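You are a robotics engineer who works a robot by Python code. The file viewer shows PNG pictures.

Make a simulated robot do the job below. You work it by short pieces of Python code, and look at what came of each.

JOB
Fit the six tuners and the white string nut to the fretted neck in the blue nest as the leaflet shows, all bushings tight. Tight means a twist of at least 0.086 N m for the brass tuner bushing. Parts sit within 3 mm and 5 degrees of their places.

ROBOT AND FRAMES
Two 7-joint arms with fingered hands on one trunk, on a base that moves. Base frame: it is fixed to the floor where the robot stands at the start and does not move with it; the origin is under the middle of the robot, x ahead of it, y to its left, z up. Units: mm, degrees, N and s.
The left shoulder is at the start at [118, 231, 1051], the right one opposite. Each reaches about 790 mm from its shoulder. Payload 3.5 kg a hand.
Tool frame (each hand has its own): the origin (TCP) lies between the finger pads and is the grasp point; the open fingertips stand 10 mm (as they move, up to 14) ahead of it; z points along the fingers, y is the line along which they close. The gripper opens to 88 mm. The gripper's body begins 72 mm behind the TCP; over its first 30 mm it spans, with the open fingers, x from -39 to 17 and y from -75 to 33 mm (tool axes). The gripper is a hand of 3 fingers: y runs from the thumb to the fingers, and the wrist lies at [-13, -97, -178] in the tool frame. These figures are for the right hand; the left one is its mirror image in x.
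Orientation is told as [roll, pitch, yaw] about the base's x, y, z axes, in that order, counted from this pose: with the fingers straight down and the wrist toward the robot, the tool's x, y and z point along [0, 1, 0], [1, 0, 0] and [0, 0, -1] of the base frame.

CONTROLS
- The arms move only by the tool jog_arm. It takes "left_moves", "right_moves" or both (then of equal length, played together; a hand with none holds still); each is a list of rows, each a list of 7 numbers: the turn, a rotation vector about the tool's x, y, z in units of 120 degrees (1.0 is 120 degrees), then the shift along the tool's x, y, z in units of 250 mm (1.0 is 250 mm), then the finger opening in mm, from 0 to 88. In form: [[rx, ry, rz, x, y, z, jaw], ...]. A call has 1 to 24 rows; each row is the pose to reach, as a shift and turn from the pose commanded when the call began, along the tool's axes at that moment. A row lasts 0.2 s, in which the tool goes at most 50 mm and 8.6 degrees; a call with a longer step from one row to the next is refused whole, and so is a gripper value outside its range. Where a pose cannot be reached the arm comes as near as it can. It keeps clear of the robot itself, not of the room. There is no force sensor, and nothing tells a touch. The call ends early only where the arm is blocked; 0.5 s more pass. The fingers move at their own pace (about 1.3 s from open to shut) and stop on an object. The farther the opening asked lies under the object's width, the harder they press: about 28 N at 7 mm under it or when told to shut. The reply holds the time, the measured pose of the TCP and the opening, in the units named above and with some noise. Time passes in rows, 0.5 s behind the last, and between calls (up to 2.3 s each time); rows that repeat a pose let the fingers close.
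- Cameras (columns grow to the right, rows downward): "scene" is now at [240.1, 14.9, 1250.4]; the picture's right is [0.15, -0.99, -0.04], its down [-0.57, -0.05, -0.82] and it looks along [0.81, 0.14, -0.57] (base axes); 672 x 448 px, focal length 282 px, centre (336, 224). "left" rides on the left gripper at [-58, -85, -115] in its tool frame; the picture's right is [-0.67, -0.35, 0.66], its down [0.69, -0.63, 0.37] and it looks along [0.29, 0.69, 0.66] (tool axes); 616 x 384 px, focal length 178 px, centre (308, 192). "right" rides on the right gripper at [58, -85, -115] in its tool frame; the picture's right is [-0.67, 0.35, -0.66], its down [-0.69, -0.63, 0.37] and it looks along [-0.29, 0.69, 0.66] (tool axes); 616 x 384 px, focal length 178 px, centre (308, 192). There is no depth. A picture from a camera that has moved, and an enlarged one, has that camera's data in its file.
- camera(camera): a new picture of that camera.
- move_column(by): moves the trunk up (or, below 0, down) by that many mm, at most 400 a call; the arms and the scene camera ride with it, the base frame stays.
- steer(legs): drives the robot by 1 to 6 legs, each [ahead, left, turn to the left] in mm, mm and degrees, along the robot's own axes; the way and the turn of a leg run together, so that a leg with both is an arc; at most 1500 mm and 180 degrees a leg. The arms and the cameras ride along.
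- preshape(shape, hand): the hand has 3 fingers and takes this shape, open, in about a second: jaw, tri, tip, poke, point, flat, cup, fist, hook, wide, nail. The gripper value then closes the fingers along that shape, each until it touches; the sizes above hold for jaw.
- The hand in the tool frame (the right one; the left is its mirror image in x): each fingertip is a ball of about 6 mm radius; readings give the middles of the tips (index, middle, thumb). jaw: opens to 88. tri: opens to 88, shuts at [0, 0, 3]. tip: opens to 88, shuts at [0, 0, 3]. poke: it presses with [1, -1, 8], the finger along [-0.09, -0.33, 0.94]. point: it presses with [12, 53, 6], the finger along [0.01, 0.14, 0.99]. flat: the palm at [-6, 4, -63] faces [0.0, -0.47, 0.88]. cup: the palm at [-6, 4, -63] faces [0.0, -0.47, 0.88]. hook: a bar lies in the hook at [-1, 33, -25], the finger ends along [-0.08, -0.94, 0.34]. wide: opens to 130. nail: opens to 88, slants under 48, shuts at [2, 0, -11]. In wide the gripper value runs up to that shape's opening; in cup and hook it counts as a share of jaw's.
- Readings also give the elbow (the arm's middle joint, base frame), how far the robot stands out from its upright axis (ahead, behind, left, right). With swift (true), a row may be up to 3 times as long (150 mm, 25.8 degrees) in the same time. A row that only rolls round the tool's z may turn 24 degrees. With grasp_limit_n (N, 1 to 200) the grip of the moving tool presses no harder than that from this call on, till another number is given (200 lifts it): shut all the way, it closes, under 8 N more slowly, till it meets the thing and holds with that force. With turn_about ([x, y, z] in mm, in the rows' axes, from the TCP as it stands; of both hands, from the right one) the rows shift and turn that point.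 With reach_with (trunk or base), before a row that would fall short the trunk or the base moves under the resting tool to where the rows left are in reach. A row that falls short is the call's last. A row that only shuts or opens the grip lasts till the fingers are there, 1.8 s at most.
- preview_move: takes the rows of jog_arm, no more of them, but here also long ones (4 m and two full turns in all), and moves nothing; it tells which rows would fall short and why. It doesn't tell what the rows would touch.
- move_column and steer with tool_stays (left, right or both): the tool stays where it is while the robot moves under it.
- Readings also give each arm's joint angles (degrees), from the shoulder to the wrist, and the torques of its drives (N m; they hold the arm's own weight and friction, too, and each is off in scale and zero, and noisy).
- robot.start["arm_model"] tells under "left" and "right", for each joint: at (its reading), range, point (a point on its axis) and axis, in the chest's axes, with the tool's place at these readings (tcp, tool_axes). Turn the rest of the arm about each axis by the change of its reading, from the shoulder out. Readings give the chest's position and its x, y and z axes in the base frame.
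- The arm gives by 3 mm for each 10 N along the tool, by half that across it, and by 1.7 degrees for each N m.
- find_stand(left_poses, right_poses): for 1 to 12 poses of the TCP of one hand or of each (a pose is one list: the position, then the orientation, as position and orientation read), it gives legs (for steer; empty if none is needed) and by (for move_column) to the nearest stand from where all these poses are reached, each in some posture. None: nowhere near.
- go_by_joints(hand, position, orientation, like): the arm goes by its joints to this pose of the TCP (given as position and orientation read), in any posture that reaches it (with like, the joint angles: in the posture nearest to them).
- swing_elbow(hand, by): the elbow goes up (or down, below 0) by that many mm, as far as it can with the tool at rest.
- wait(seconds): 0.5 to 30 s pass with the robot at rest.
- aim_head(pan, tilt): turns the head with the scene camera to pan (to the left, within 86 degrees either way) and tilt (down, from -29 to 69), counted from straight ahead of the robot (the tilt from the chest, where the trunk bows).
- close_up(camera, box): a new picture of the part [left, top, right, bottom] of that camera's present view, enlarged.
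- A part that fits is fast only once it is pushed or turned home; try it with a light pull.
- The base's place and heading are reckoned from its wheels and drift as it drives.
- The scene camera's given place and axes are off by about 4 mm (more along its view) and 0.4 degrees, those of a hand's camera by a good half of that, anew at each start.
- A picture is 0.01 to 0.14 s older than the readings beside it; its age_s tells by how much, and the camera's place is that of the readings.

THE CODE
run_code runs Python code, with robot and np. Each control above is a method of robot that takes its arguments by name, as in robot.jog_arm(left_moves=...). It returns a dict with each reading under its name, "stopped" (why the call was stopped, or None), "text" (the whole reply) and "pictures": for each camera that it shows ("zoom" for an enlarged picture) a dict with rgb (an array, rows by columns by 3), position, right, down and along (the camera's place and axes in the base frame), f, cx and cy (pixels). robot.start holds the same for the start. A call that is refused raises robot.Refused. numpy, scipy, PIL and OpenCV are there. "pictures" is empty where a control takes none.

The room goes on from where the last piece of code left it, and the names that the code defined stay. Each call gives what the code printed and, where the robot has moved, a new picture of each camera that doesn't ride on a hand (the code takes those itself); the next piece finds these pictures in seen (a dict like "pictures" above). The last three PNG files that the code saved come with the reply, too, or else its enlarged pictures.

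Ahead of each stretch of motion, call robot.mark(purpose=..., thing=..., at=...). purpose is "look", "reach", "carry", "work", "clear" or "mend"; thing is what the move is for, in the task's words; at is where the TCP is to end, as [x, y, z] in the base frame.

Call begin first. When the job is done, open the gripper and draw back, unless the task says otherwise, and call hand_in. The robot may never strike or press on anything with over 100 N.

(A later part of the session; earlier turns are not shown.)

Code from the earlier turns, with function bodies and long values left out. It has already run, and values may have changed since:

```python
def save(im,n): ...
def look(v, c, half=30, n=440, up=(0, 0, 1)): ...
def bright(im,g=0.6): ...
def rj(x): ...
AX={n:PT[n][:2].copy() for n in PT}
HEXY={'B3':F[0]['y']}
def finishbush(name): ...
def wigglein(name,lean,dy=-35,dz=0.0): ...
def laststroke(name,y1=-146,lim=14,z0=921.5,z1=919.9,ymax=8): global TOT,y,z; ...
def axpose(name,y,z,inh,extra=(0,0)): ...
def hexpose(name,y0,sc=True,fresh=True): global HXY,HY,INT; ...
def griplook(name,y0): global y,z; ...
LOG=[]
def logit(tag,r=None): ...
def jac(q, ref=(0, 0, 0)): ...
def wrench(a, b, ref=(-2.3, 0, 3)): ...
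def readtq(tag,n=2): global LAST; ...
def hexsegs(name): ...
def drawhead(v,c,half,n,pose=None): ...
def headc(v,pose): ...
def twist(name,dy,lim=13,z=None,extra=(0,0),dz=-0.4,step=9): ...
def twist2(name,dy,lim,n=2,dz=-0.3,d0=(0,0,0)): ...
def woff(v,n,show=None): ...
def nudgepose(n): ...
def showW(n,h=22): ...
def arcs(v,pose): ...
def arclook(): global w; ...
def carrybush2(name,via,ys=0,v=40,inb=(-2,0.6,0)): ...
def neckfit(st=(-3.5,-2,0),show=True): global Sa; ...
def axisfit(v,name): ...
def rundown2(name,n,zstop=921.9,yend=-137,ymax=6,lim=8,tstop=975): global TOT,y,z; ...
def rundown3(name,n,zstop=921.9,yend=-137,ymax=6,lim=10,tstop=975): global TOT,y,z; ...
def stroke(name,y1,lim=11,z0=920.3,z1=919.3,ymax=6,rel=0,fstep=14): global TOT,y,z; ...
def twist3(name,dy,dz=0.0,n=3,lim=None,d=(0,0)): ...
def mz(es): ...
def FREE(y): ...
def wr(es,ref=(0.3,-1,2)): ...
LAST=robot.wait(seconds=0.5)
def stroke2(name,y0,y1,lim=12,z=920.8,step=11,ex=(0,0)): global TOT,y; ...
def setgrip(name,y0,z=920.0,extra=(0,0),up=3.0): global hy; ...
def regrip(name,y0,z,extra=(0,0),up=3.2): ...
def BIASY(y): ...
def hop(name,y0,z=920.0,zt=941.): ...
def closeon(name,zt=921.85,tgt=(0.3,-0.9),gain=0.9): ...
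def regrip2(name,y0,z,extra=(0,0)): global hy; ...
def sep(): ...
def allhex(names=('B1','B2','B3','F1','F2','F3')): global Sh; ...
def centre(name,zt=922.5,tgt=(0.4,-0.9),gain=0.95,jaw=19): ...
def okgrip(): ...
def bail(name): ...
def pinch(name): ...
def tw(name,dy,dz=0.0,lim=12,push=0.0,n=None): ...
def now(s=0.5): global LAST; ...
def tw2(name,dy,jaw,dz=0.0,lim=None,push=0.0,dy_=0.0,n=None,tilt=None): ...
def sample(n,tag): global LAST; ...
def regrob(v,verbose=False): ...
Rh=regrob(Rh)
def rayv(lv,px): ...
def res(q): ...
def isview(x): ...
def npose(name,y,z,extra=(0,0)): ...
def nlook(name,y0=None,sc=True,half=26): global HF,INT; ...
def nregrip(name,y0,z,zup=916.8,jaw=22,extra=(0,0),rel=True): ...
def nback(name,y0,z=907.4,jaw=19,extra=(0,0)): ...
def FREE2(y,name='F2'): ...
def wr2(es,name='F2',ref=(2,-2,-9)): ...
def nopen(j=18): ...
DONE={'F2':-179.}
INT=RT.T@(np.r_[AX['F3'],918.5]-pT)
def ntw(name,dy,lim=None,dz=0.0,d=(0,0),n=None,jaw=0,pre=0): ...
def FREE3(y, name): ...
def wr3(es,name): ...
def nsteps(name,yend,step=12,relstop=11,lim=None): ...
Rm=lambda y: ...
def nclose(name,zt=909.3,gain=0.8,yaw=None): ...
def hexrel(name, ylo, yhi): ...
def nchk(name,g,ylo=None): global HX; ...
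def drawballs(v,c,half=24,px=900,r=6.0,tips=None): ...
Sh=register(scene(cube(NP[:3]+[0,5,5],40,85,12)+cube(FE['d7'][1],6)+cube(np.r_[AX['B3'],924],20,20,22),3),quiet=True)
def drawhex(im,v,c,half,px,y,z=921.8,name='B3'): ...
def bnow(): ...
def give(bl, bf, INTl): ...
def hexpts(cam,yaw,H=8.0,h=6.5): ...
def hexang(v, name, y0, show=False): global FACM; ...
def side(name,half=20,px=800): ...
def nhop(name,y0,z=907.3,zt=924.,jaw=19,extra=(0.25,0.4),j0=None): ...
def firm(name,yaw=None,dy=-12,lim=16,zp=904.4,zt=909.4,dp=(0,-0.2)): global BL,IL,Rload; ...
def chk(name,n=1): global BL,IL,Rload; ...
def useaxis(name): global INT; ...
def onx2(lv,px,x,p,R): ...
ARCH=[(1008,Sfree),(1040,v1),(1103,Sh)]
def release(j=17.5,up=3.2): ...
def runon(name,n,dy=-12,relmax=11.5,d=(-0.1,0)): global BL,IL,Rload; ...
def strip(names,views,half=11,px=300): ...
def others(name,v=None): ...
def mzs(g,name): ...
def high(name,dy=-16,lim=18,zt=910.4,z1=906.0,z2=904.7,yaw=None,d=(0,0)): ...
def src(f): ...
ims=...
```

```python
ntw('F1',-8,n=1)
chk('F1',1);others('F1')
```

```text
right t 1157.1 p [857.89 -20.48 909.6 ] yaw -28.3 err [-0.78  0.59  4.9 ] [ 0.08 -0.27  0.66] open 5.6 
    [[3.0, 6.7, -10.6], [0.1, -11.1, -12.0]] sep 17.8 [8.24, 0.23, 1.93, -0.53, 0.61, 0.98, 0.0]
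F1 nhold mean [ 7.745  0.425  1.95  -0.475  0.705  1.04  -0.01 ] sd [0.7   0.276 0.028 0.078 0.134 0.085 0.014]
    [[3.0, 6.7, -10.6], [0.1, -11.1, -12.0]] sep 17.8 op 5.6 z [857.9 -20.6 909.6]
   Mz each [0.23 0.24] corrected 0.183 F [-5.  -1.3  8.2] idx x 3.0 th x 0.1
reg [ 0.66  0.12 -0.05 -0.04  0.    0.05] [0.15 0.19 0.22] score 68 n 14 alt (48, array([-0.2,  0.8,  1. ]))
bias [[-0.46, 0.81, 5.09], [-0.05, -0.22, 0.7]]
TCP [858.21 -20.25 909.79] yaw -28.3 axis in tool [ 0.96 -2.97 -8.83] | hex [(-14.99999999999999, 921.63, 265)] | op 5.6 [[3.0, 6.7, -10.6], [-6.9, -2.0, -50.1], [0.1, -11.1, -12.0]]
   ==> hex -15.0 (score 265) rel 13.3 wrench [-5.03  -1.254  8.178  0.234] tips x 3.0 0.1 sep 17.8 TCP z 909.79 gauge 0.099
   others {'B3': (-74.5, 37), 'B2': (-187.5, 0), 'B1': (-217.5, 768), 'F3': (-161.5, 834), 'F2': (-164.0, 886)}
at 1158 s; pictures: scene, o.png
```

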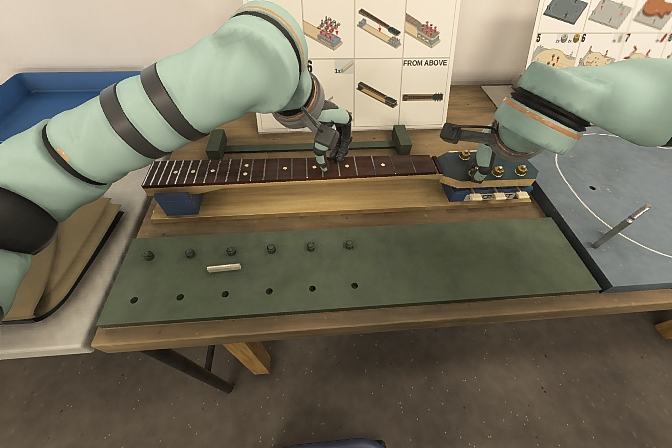

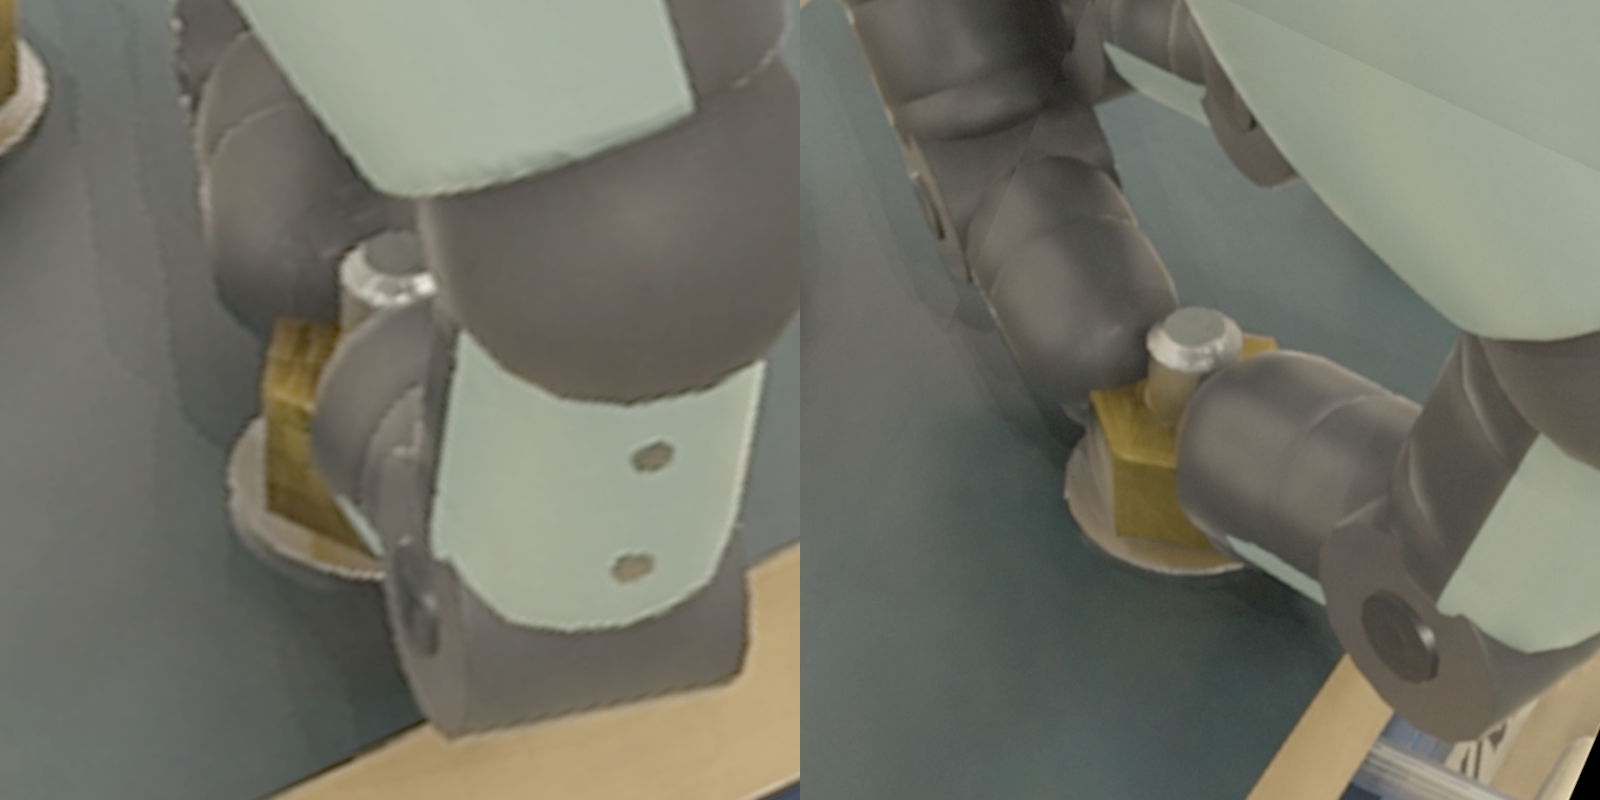

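```python
ntw('F1',-7,n=1,d=(-0.3,0))
chk('F1',1);others('F1')
```

```text
right t 1158.1 p [857.73 -20.71 909.5 ] yaw -35.6 err [-0.48  0.59  4.8 ] [ 0.08 -0.06  0.45] open 5.6 
    [[3.0, 6.7, -10.6], [0.1, -11.1, -12.0]] sep 17.8 [8.23, 0.07, 2.01, -0.2, 0.84, 1.2, -0.04]
F1 nhold mean [ 7.985  0.18   1.99  -0.26   0.865  1.245 -0.035] sd [0.346 0.156 0.028 0.085 0.035 0.064 0.007]
    [[3.0, 6.7, -10.6], [0.1, -11.1, -12.0]] sep 17.8 op 5.6 z [857.6 -20.7 909.5]
   Mz each [0.23 0.26] corrected 0.183 F [-6.4 -1.7  7.4] idx x 3.0 th x 0.1
reg [ 0.13 -0.16  0.   -0.02  0.01 -0.01] [0.15 0.19 0.2 ] score 70 n 15 alt None
bias [[-0.29, 0.94, 5.15], [0.06, -0.05, 0.55]]
TCP [857.93 -20.37 909.85] yaw -35.5 axis in tool [ 0.8  -2.93 -8.75] | hex [(-21.99999999999998, 921.47, 251)] | op 5.6 [[3.0, 6.7, -10.6], [-6.9, -2.0, -50.1], [0.1, -11.1, -12.0]]
   ==> hex -22.0 (score 251) rel 13.5 wrench [-6.391 -1.711  7.41   0.246] tips x 3.0 0.1 sep 17.8 TCP z 909.85 gauge 0.108
   others {'B3': (-113.0, 33), 'B2': (-187.5, 0), 'B1': (-216.0, 722), 'F3': (-162.5, 841), 'F2': (-164.0, 907)}
at 1159 s; pictures: scene, o.png
```

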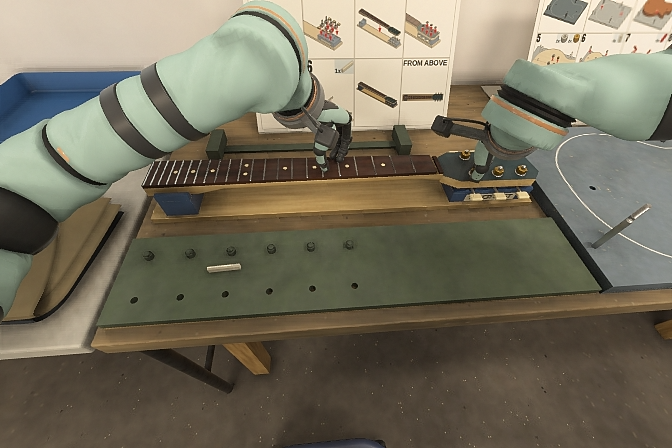

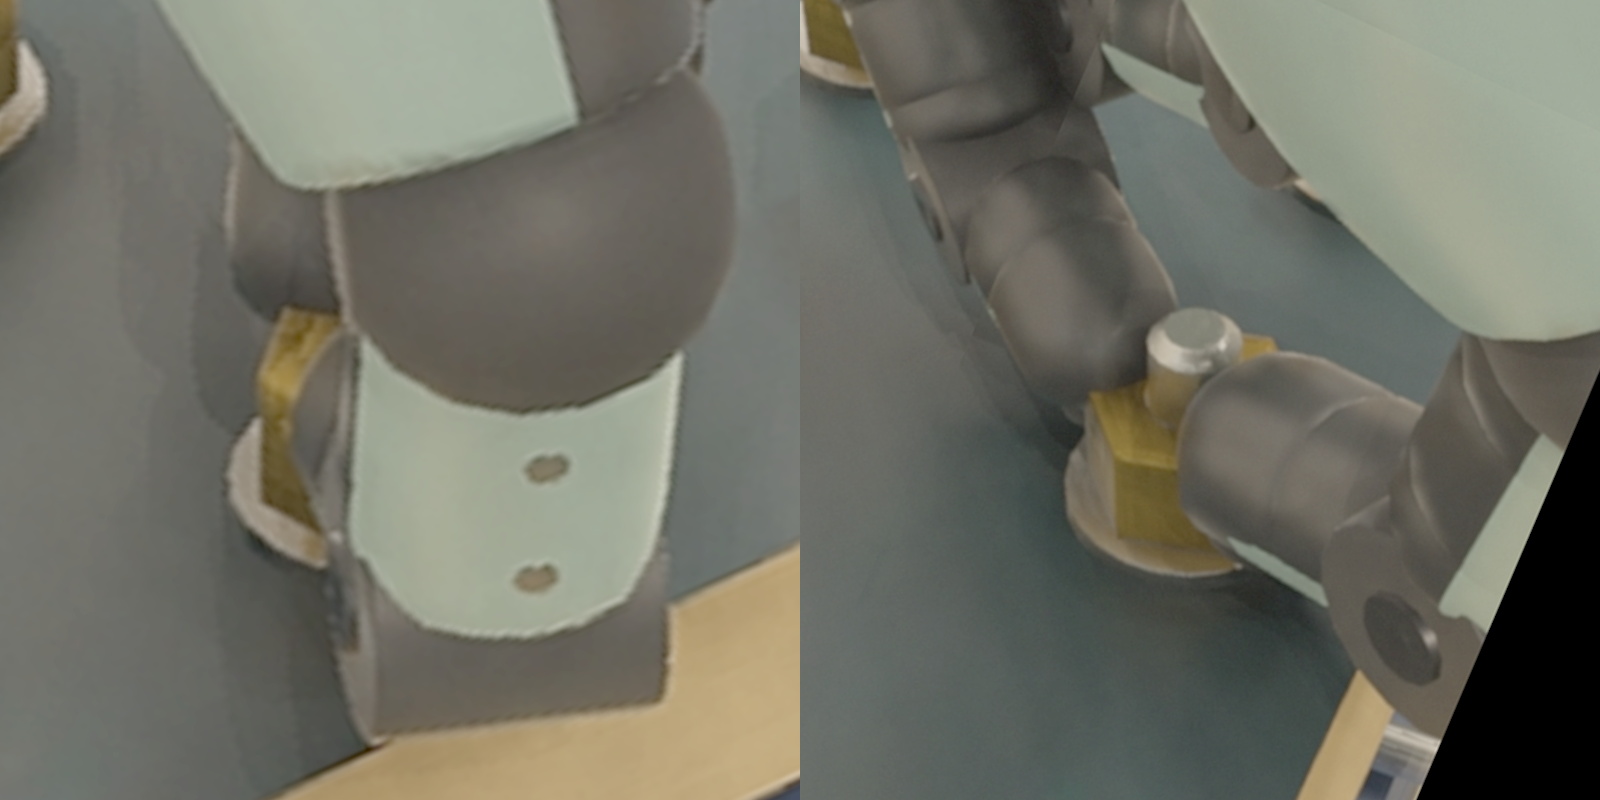

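```python
ntw('F1',-8,n=1,d=(-0.4,0))
chk('F1',1);others('F1')
```

```text
right t 1159.1 p [857.63 -20.73 909.5 ] yaw -43.4 err [0.  0.8 4.8] [ 0.14 -0.14  0.66] open 5.6 
    [[3.0, 6.7, -10.6], [-0.9, -10.6, -12.1]] sep 17.3 [7.99, 0.31, 2.27, 0.05, 1.14, 1.49, -0.04]
F1 nhold mean [ 7.895  0.34   2.035  0.025  1.125  1.415 -0.055] sd [0.134 0.042 0.332 0.035 0.021 0.106 0.021]
    [[3.0, 6.7, -10.6], [-0.9, -10.6, -12.1]] sep 17.3 op 5.6 z [857.6 -20.7 909.5]
   Mz each [0.29 0.23] corrected 0.187 F [-7.5 -1.9  7.4] idx x 3.0 th x -0.9
reg [ 0.55 -0.48  0.03 -0.04 -0.05  0.05] [0.16 0.17 0.19] score 80 n 13 alt (45, array([ 0.7, -0.3, -0.4]))
bias [[0.22, 1.18, 4.98], [0.17, -0.12, 0.71]]
TCP [857.85 -20.36 909.68] yaw -43.3 axis in tool [ 0.42 -2.94 -8.93] | hex [(-27.49999999999998, 921.44, 255)] | op 5.6 [[3.0, 6.7, -10.6], [-6.9, -2.0, -50.1], [-0.9, -10.6, -12.1]]
   ==> hex -27.5 (score 251) rel 15.8 wrench [-7.536 -1.904  7.425  0.262] tips x 3.0 -0.9 sep 17.3 TCP z 909.68 gauge 0.154
   others {'B3': (-69.5, 1), 'B2': (-187.5, 0), 'B1': (-217.0, 796), 'F3': (-161.5, 849), 'F2': (-164.0, 860)}
at 1160 s; pictures: scene, o.png
```

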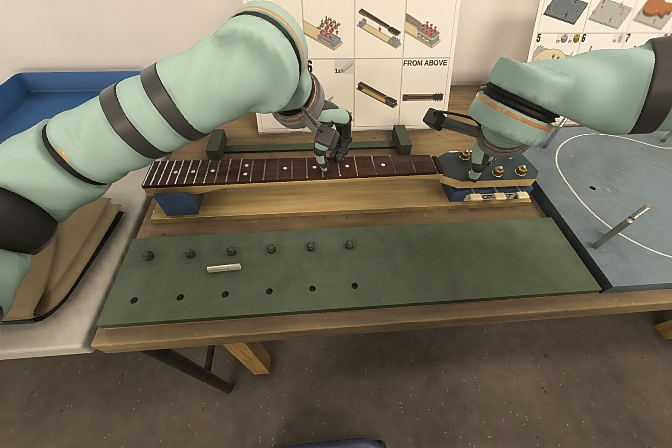

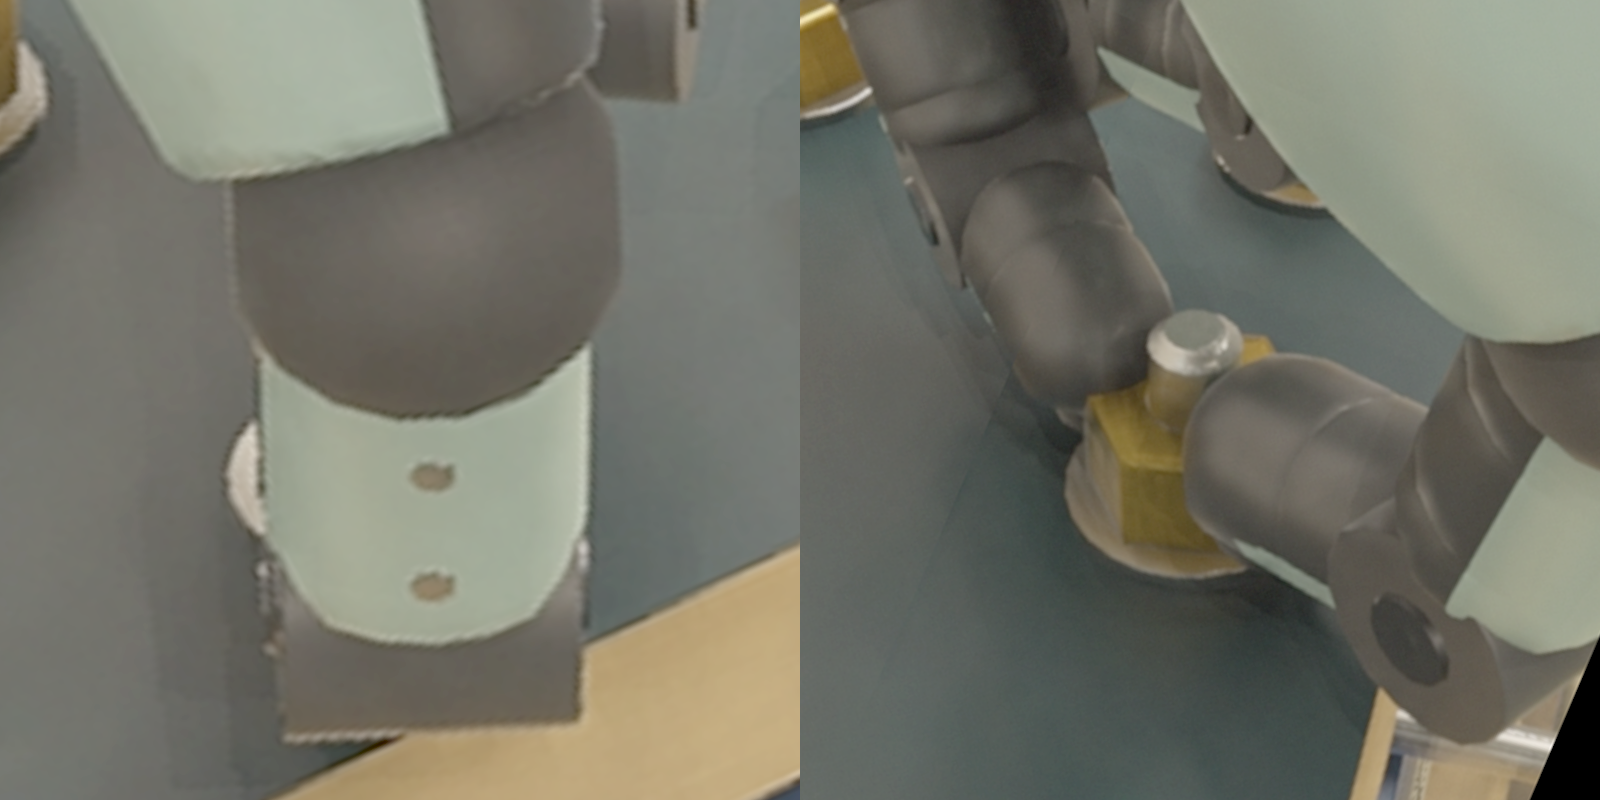

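```python
release(17.5,3.6);nlook('F1',-27);others('F1',Sh);print(hexang(Rh,'F1',-27));print(wr3(LOG[-1:],'F1'))
```

```text
right t 1161.1 p [855.38 -21.16 909.4 ] yaw -43.9 err [-2.26  0.37  1.1 ] [ 0.   -0.    0.15] open 19.0 
reg [ 0.85 -0.52 -0.62  0.02  0.01  0.02] [0.15 0.17 0.17] score 92 n 1 alt (91, array([ 0.6, -0. , -0.2]))
bias [[-1.08, -0.46, 0.71], [0.02, 0.01, 0.17]]
TCP [856.55 -22.   909.01] yaw -43.8 axis in tool [ 2.44 -3.12 -9.61] | hex [(-60.0, 920.7, 0), (-24.5, 921.87, 495)] | op 19.0 [[1.4, 15.0, -11.1], [-7.3, -2.6, -39.6], [1.6, -15.6, -12.3]]
   others {'B3': (-95.0, 4), 'B2': (-187.5, 0), 'B1': (-216.0, 768), 'F3': (-162.5, 849), 'F2': (-164.0, 868)}
[(-24.5, 495), (-24.0, 490)]
[-0.594  0.457 -1.279  0.024]
at 1161 s; pictures: scene, o.png
```

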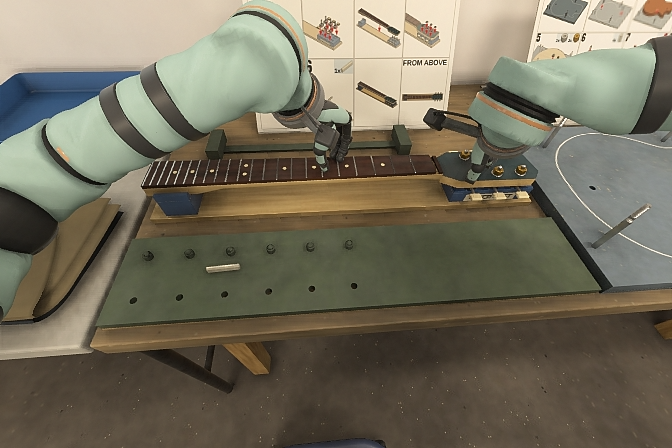

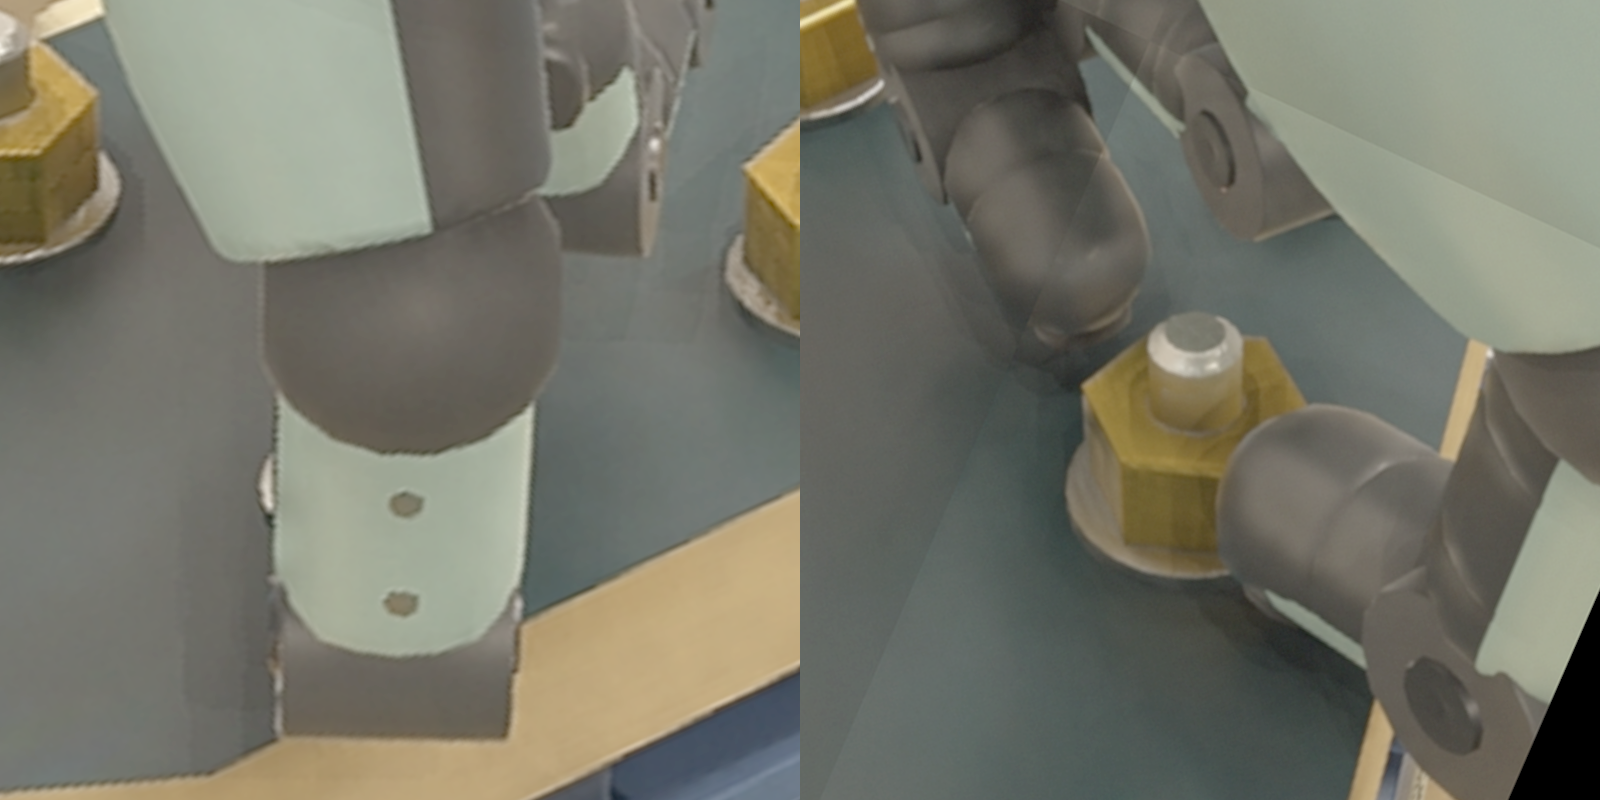

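```python
HEXY['F1']=-85.;hexsegs('F1');DONE['F1']=-85.;HEXY['F2']=-164.;hexsegs('F2')
nhop('F2',15.5,z=908.6,jaw=17.5,extra=(0.8,0),j0=17.5)
useaxis('F2');others('F2',Sh)
```

```text
right t 1163.6 p [858.47 -58.55 909.7 ] yaw 15.5 err [-1.27  0.94  1.1 ] [0.07 0.12 0.05] open 18.7 
[10.22, -0.59, 6.52, -1.56, -0.23, -0.38, -0.01] [122.6, 96.6, -108.3, 115.0, -109.1, 48.7, -158.6]
reg [ 0.82  0.31  1.01 -0.03  0.03  0.02] [0.1  0.23 0.26] score 95 n 11 alt (86, array([1.1, 0.1, 0.4]))
bias [[0.07, 1.27, 2.22], [0.04, 0.15, 0.07]]
TCP [859.8  -58.22 910.82] yaw 15.6 axis in tool [ 1.62 -3.4  -7.8 ] | hex [(-164.5, 921.67, 513), (-162.0, 921.77, 458)] | op 18.7 [[1.4, 15.0, -11.1], [-7.3, -2.6, -39.6], [1.6, -15.6, -12.3]]
[array([856.  , -58.31]), array([856.13, -57.48])]
axis [856.13 -57.48] in tool [ 1.71 -3.09 -7.79]
   others {'B3': (-94.5, 121), 'B2': (-156.0, 153), 'B1': (-217.0, 780), 'F3': (-163.5, 188), 'F1': (-83.5, 778)}
at 1164 s; pictures: scene, o.png
```

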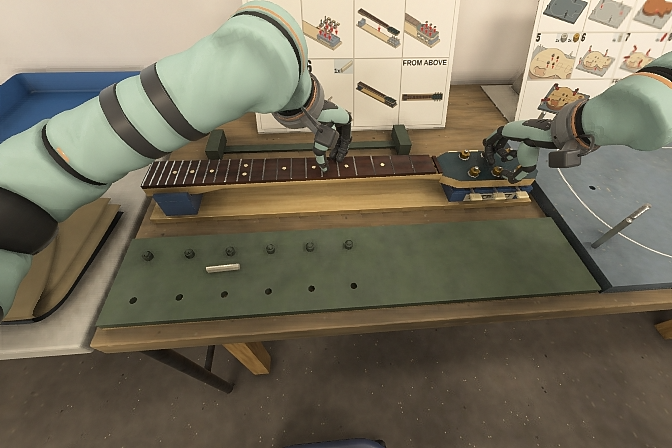

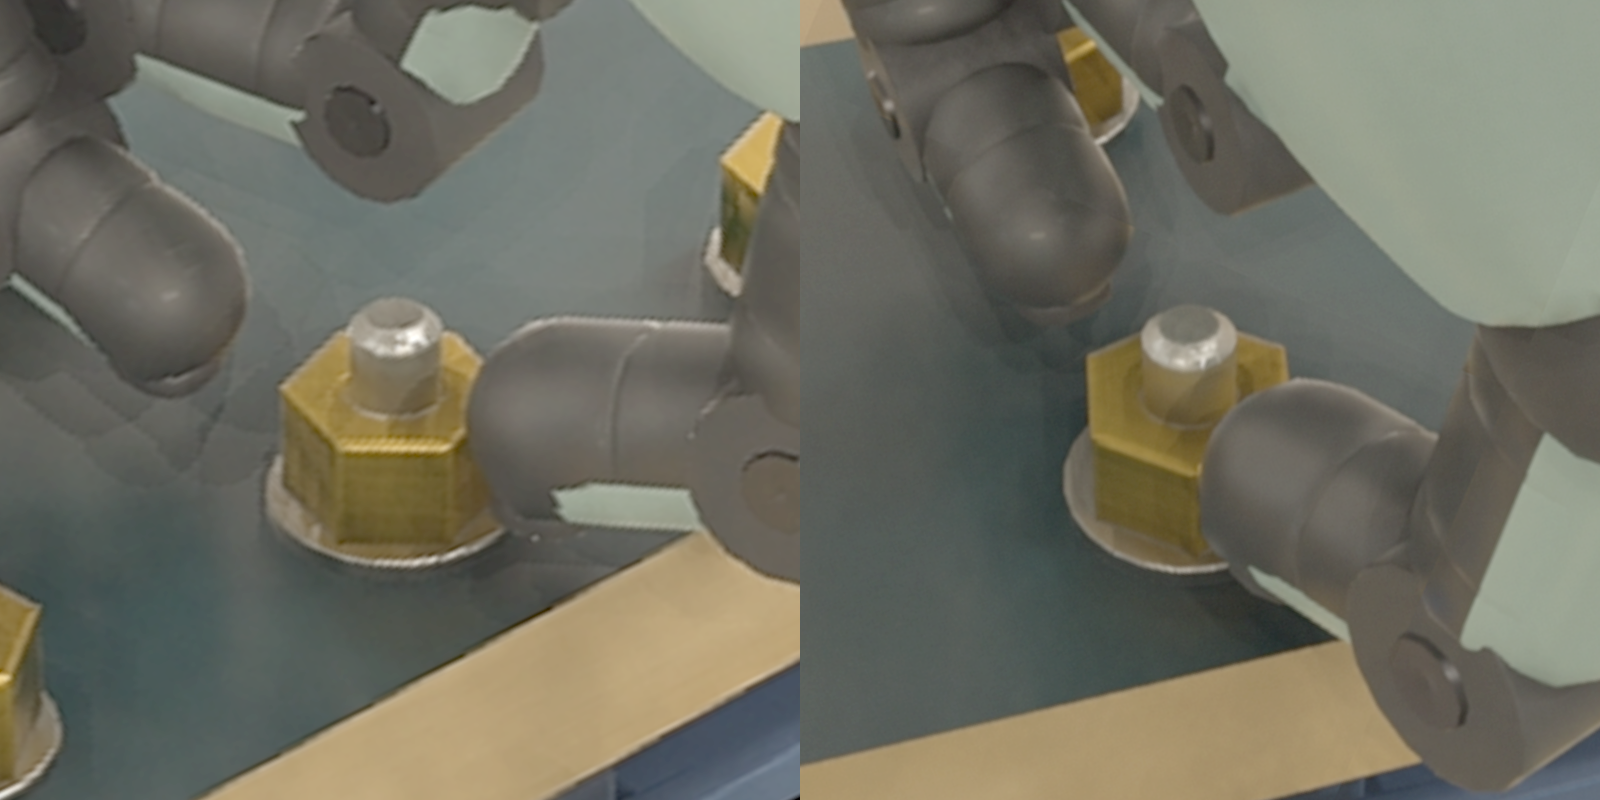

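```python
INT[:2]=[1.6,-3.4]
high('F2')
```

```text
right t 1165.1 p [857.49 -60.37 910.4 ] yaw 15.4 err [-1.22 -0.1   2.17] [ 0.17  0.15 -0.04] open 9.4 
   closed [[3.6, 8.1, -11.8], [-6.3, -2.4, -44.5], [1.7, -13.7, -12.0]] sep 21.8 OK
right t 1165.7 p [857.53 -60.05 909.9 ] yaw 14.5 err [-1.15  0.26  3.9 ] [0.07 0.12 0.05] open 8.8 
    [[3.6, 8.1, -11.8], [1.7, -13.7, -12.0]] sep 21.8 [7.09, -1.56, 4.08, 0.58, 0.32, 0.65, 0.0]
right t 1166.8 p [857.06 -58.11 909.7 ] yaw -0.7 err [-1.17  2.86  5.  ] [ 0.2  -0.2   0.76] open 8.8 
    [[3.6, 8.1, -11.8], [0.2, -13.6, -12.3]] sep 21.7 [4.52, -0.35, 1.94, -1.21, 0.19, 1.3, -0.05]
F2 nhold mean [ 4.435 -0.31   1.705 -0.595  0.37   1.38  -0.04 ] sd [0.12  0.057 0.332 0.87  0.255 0.113 0.014]
    [[3.6, 8.1, -11.8], [0.2, -13.6, -12.3]] sep 21.7 op 9.0 z [856.9 -58.  909.6]
   Mz each [0.22 0.25] corrected 0.193 F [-3.9 -4.4 10.5] idx x 3.6 th x 0.2
reg [ 1.19  0.1   0.11  0.03  0.03 -0.03] [0.09 0.19 0.23] score 104 n 11 alt (84, array([ 1.7, -0.1, -0.6]))
bias [[0.25, 2.62, 5.19], [0.13, 0.03, 0.63]]
TCP [858.48 -58.35 909.89] yaw -0.9 axis in tool [ 0.68 -2.34 -8.69] | hex [(12.499999999999991, 921.54, 296)] | op 9.0 [[3.6, 8.1, -11.8], [-6.9, -2.1, -49.2], [0.2, -13.6, -12.3]]
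   ==> hex 12.5 (score 296) rel 13.4 wrench [-3.908 -4.401 10.445  0.232] tips x 3.6 0.2 sep 21.7 TCP z 909.89 gauge 0.088
   others {'B3': (-130.0, 0), 'B2': (-164.0, 200), 'B1': (-215.5, 799), 'F3': (-196.0, 0), 'F1': (-84.0, 801)}
at 1167 s; pictures: scene, o.png
```

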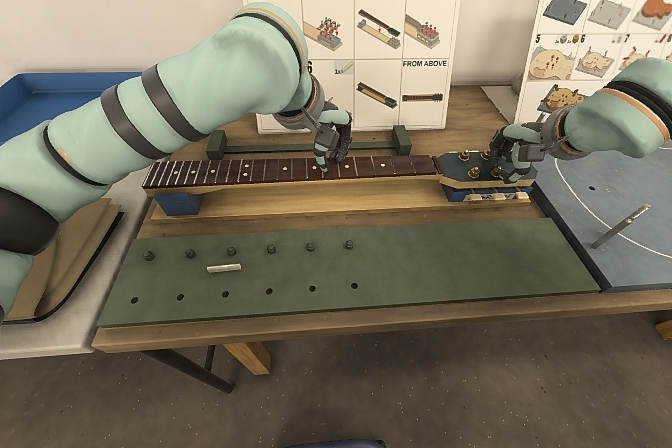

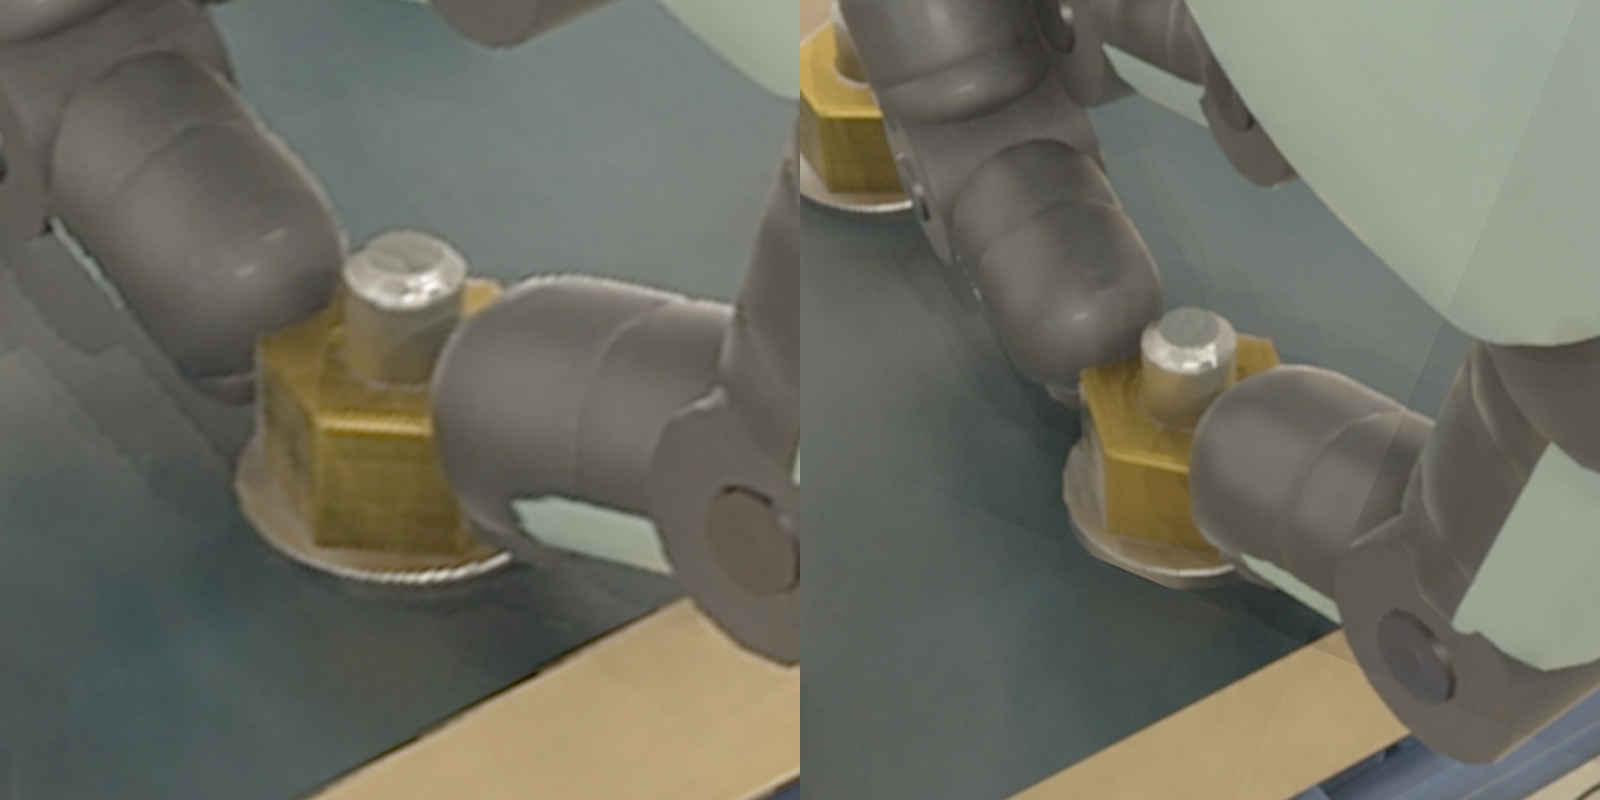

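```python
ntw('F2',-7,n=1,d=(-0.2,0))
chk('F2',1);others('F2')
```

```text
right t 1167.9 p [856.84 -58.05 909.6 ] yaw -8.0 err [-1.16  3.28  4.9 ] [ 0.18 -0.13  0.56] open 9.0 
    [[3.6, 8.1, -11.8], [-0.7, -13.0, -12.1]] sep 21.1 [4.8, -0.63, 1.48, -0.24, 0.78, 1.59, -0.07]
F2 nhold mean [ 4.78  -0.325  1.625 -0.25   0.785  1.545 -0.075] sd [0.028 0.431 0.205 0.014 0.007 0.064 0.007]
    [[3.6, 8.1, -11.8], [-0.7, -13.0, -12.1]] sep 21.1 op 9.0 z [856.8 -58.  909.7]
   Mz each [0.25 0.23] corrected 0.189 F [-4.9 -6.3  9.4] idx x 3.6 th x -0.7
reg [ 1.32 -0.31  0.19 -0.    0.04 -0.02] [0.09 0.18 0.21] score 103 n 13 alt (22, array([-0.2, -0.6, -0.2]))
bias [[0.37, 2.76, 5.02], [0.18, -0.09, 0.53]]
TCP [858.37 -58.57 909.72] yaw -8.0 axis in tool [ 0.59 -2.3  -8.86] | hex [(4.999999999999991, 921.44, 381)] | op 9.0 [[3.6, 8.1, -11.8], [-6.9, -2.1, -49.2], [-0.7, -13.0, -12.1]]
   ==> hex 6.0 (score 373) rel 14.0 wrench [-4.942 -6.333  9.359  0.239] tips x 3.6 -0.7 sep 21.1 TCP z 909.72 gauge 0.130
   others {'B3': (-130.0, 0), 'B2': (-154.0, 712), 'B1': (-215.5, 795), 'F3': (-196.0, 0), 'F1': (-84.5, 828)}
at 1168 s; pictures: scene, o.png
```

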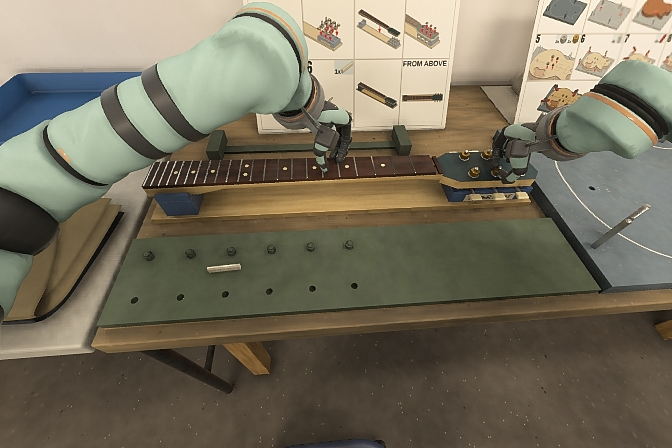

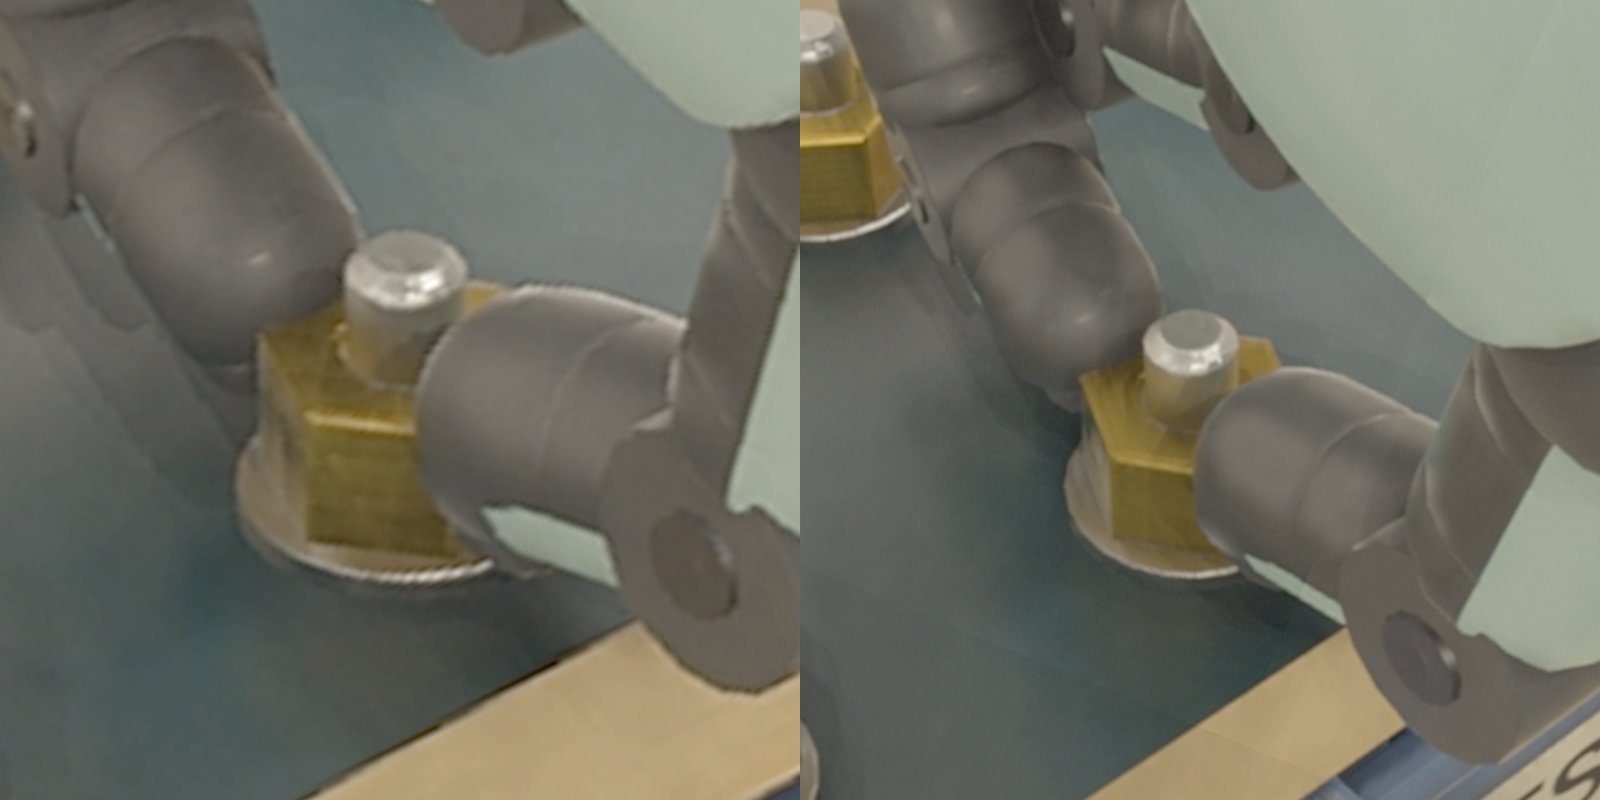

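```python
ntw('F2',-8,n=1,d=(-0.1,0))
chk('F2',1);others('F2')
```

```text
right t 1168.9 p [856.78 -58.26 909.7 ] yaw -15.7 err [-0.93  3.3   5.  ] [ 0.16 -0.15  0.86] open 9.0 
    [[3.6, 8.1, -11.8], [-0.7, -13.0, -12.1]] sep 21.1 [5.8, -0.45, 1.61, 0.07, 0.7, 1.39, -0.01]
F2 nhold mean [ 5.72  -0.155  1.66  -0.135  0.735  1.41   0.005] sd [0.113 0.417 0.071 0.29  0.049 0.028 0.021]
    [[3.6, 8.1, -11.8], [-0.7, -13.0, -12.1]] sep 21.1 op 9.0 z [856.8 -58.3 909.7]
   Mz each [0.29 0.33] corrected 0.259 F [-5.  -4.8  8.8] idx x 3.6 th x -0.7
reg [ 1.16 -0.71  0.36 -0.02 -0.01 -0.1 ] [0.1  0.18 0.2 ] score 103 n 13 alt (25, array([-1.2, -1.1,  0. ]))
bias [[0.36, 2.71, 5.45], [0.14, -0.16, 0.76]]
TCP [858.07 -58.85 910.15] yaw -15.7 axis in tool [ 0.58 -2.15 -8.44] | hex [(-1.000000000000007, 921.34, 385)] | op 9.0 [[3.6, 8.1, -11.8], [-6.9, -2.1, -49.2], [-0.7, -13.0, -12.1]]
   ==> hex -1.0 (score 379) rel 14.7 wrench [-4.994 -4.793  8.752  0.309] tips x 3.6 -0.7 sep 21.1 TCP z 910.15 gauge 0.130
   others {'B3': (-130.0, 0), 'B2': (-153.5, 812), 'B1': (-215.5, 783), 'F3': (-160.0, 369), 'F1': (-85.0, 835)}
at 1169 s; pictures: scene, o.png
```

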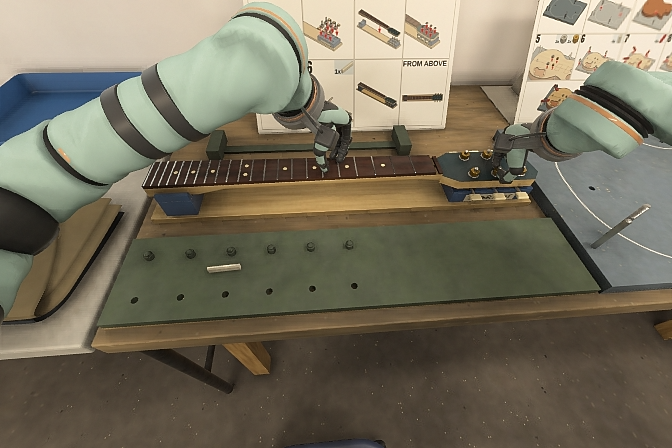

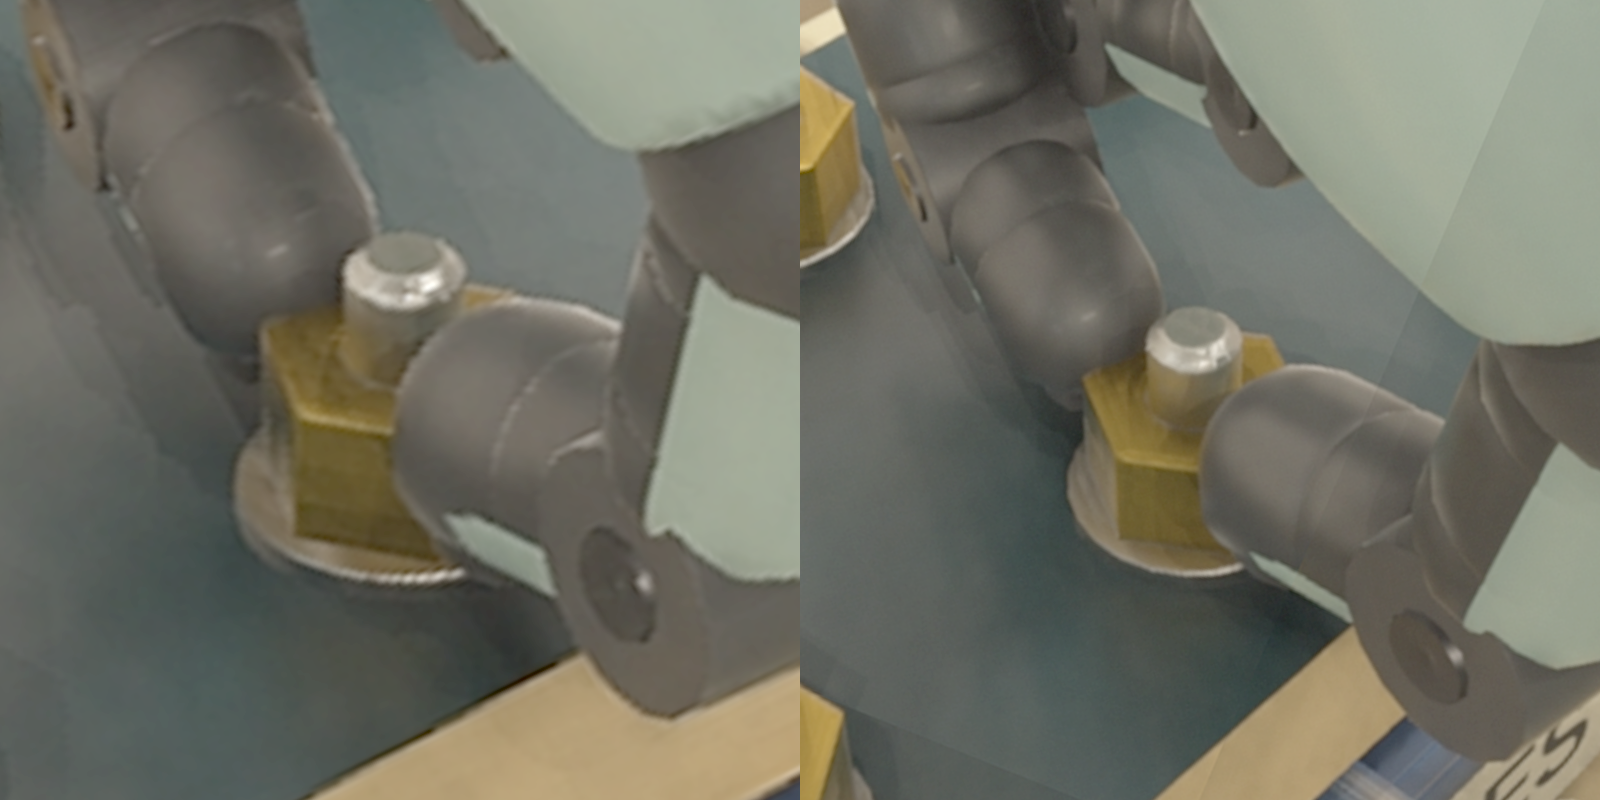

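```python
release(17.5,3.8);nlook('F2',0);others('F2',Sh);print(hexang(Rh,'F2',0));print(wr3(LOG[-1:],'F2'))
```

```text
right t 1170.9 p [857.54 -62.19 909.3 ] yaw -16.3 err [-0.18 -0.63  0.8 ] [ 0.29 -0.08  0.26] open 18.4 
reg [ 0.74  0.19  0.29 -0.03  0.02 -0.09] [0.1  0.19 0.2 ] score 109 n 15 alt None
bias [[0.77, -0.3, 0.68], [0.26, -0.07, 0.17]]
TCP [858.48 -61.86 909.18] yaw -16.3 axis in tool [ 3.34 -3.39 -9.43] | hex [(1.5, 921.66, 373), (1.5, 921.8, 531)] | op 18.4 [[2.1, 14.1, -11.0], [-6.8, -3.6, -40.5], [1.2, -15.6, -11.7]]
   others {'B3': (-130.0, 0), 'B2': (-152.5, 793), 'B1': (-216.5, 808), 'F3': (-161.0, 343), 'F1': (-83.5, 817)}
[(1.5, 531), (2.0, 492)]
[-0.512 -1.229 -2.296  0.044]
at 1171 s; pictures: scene, o.png
```

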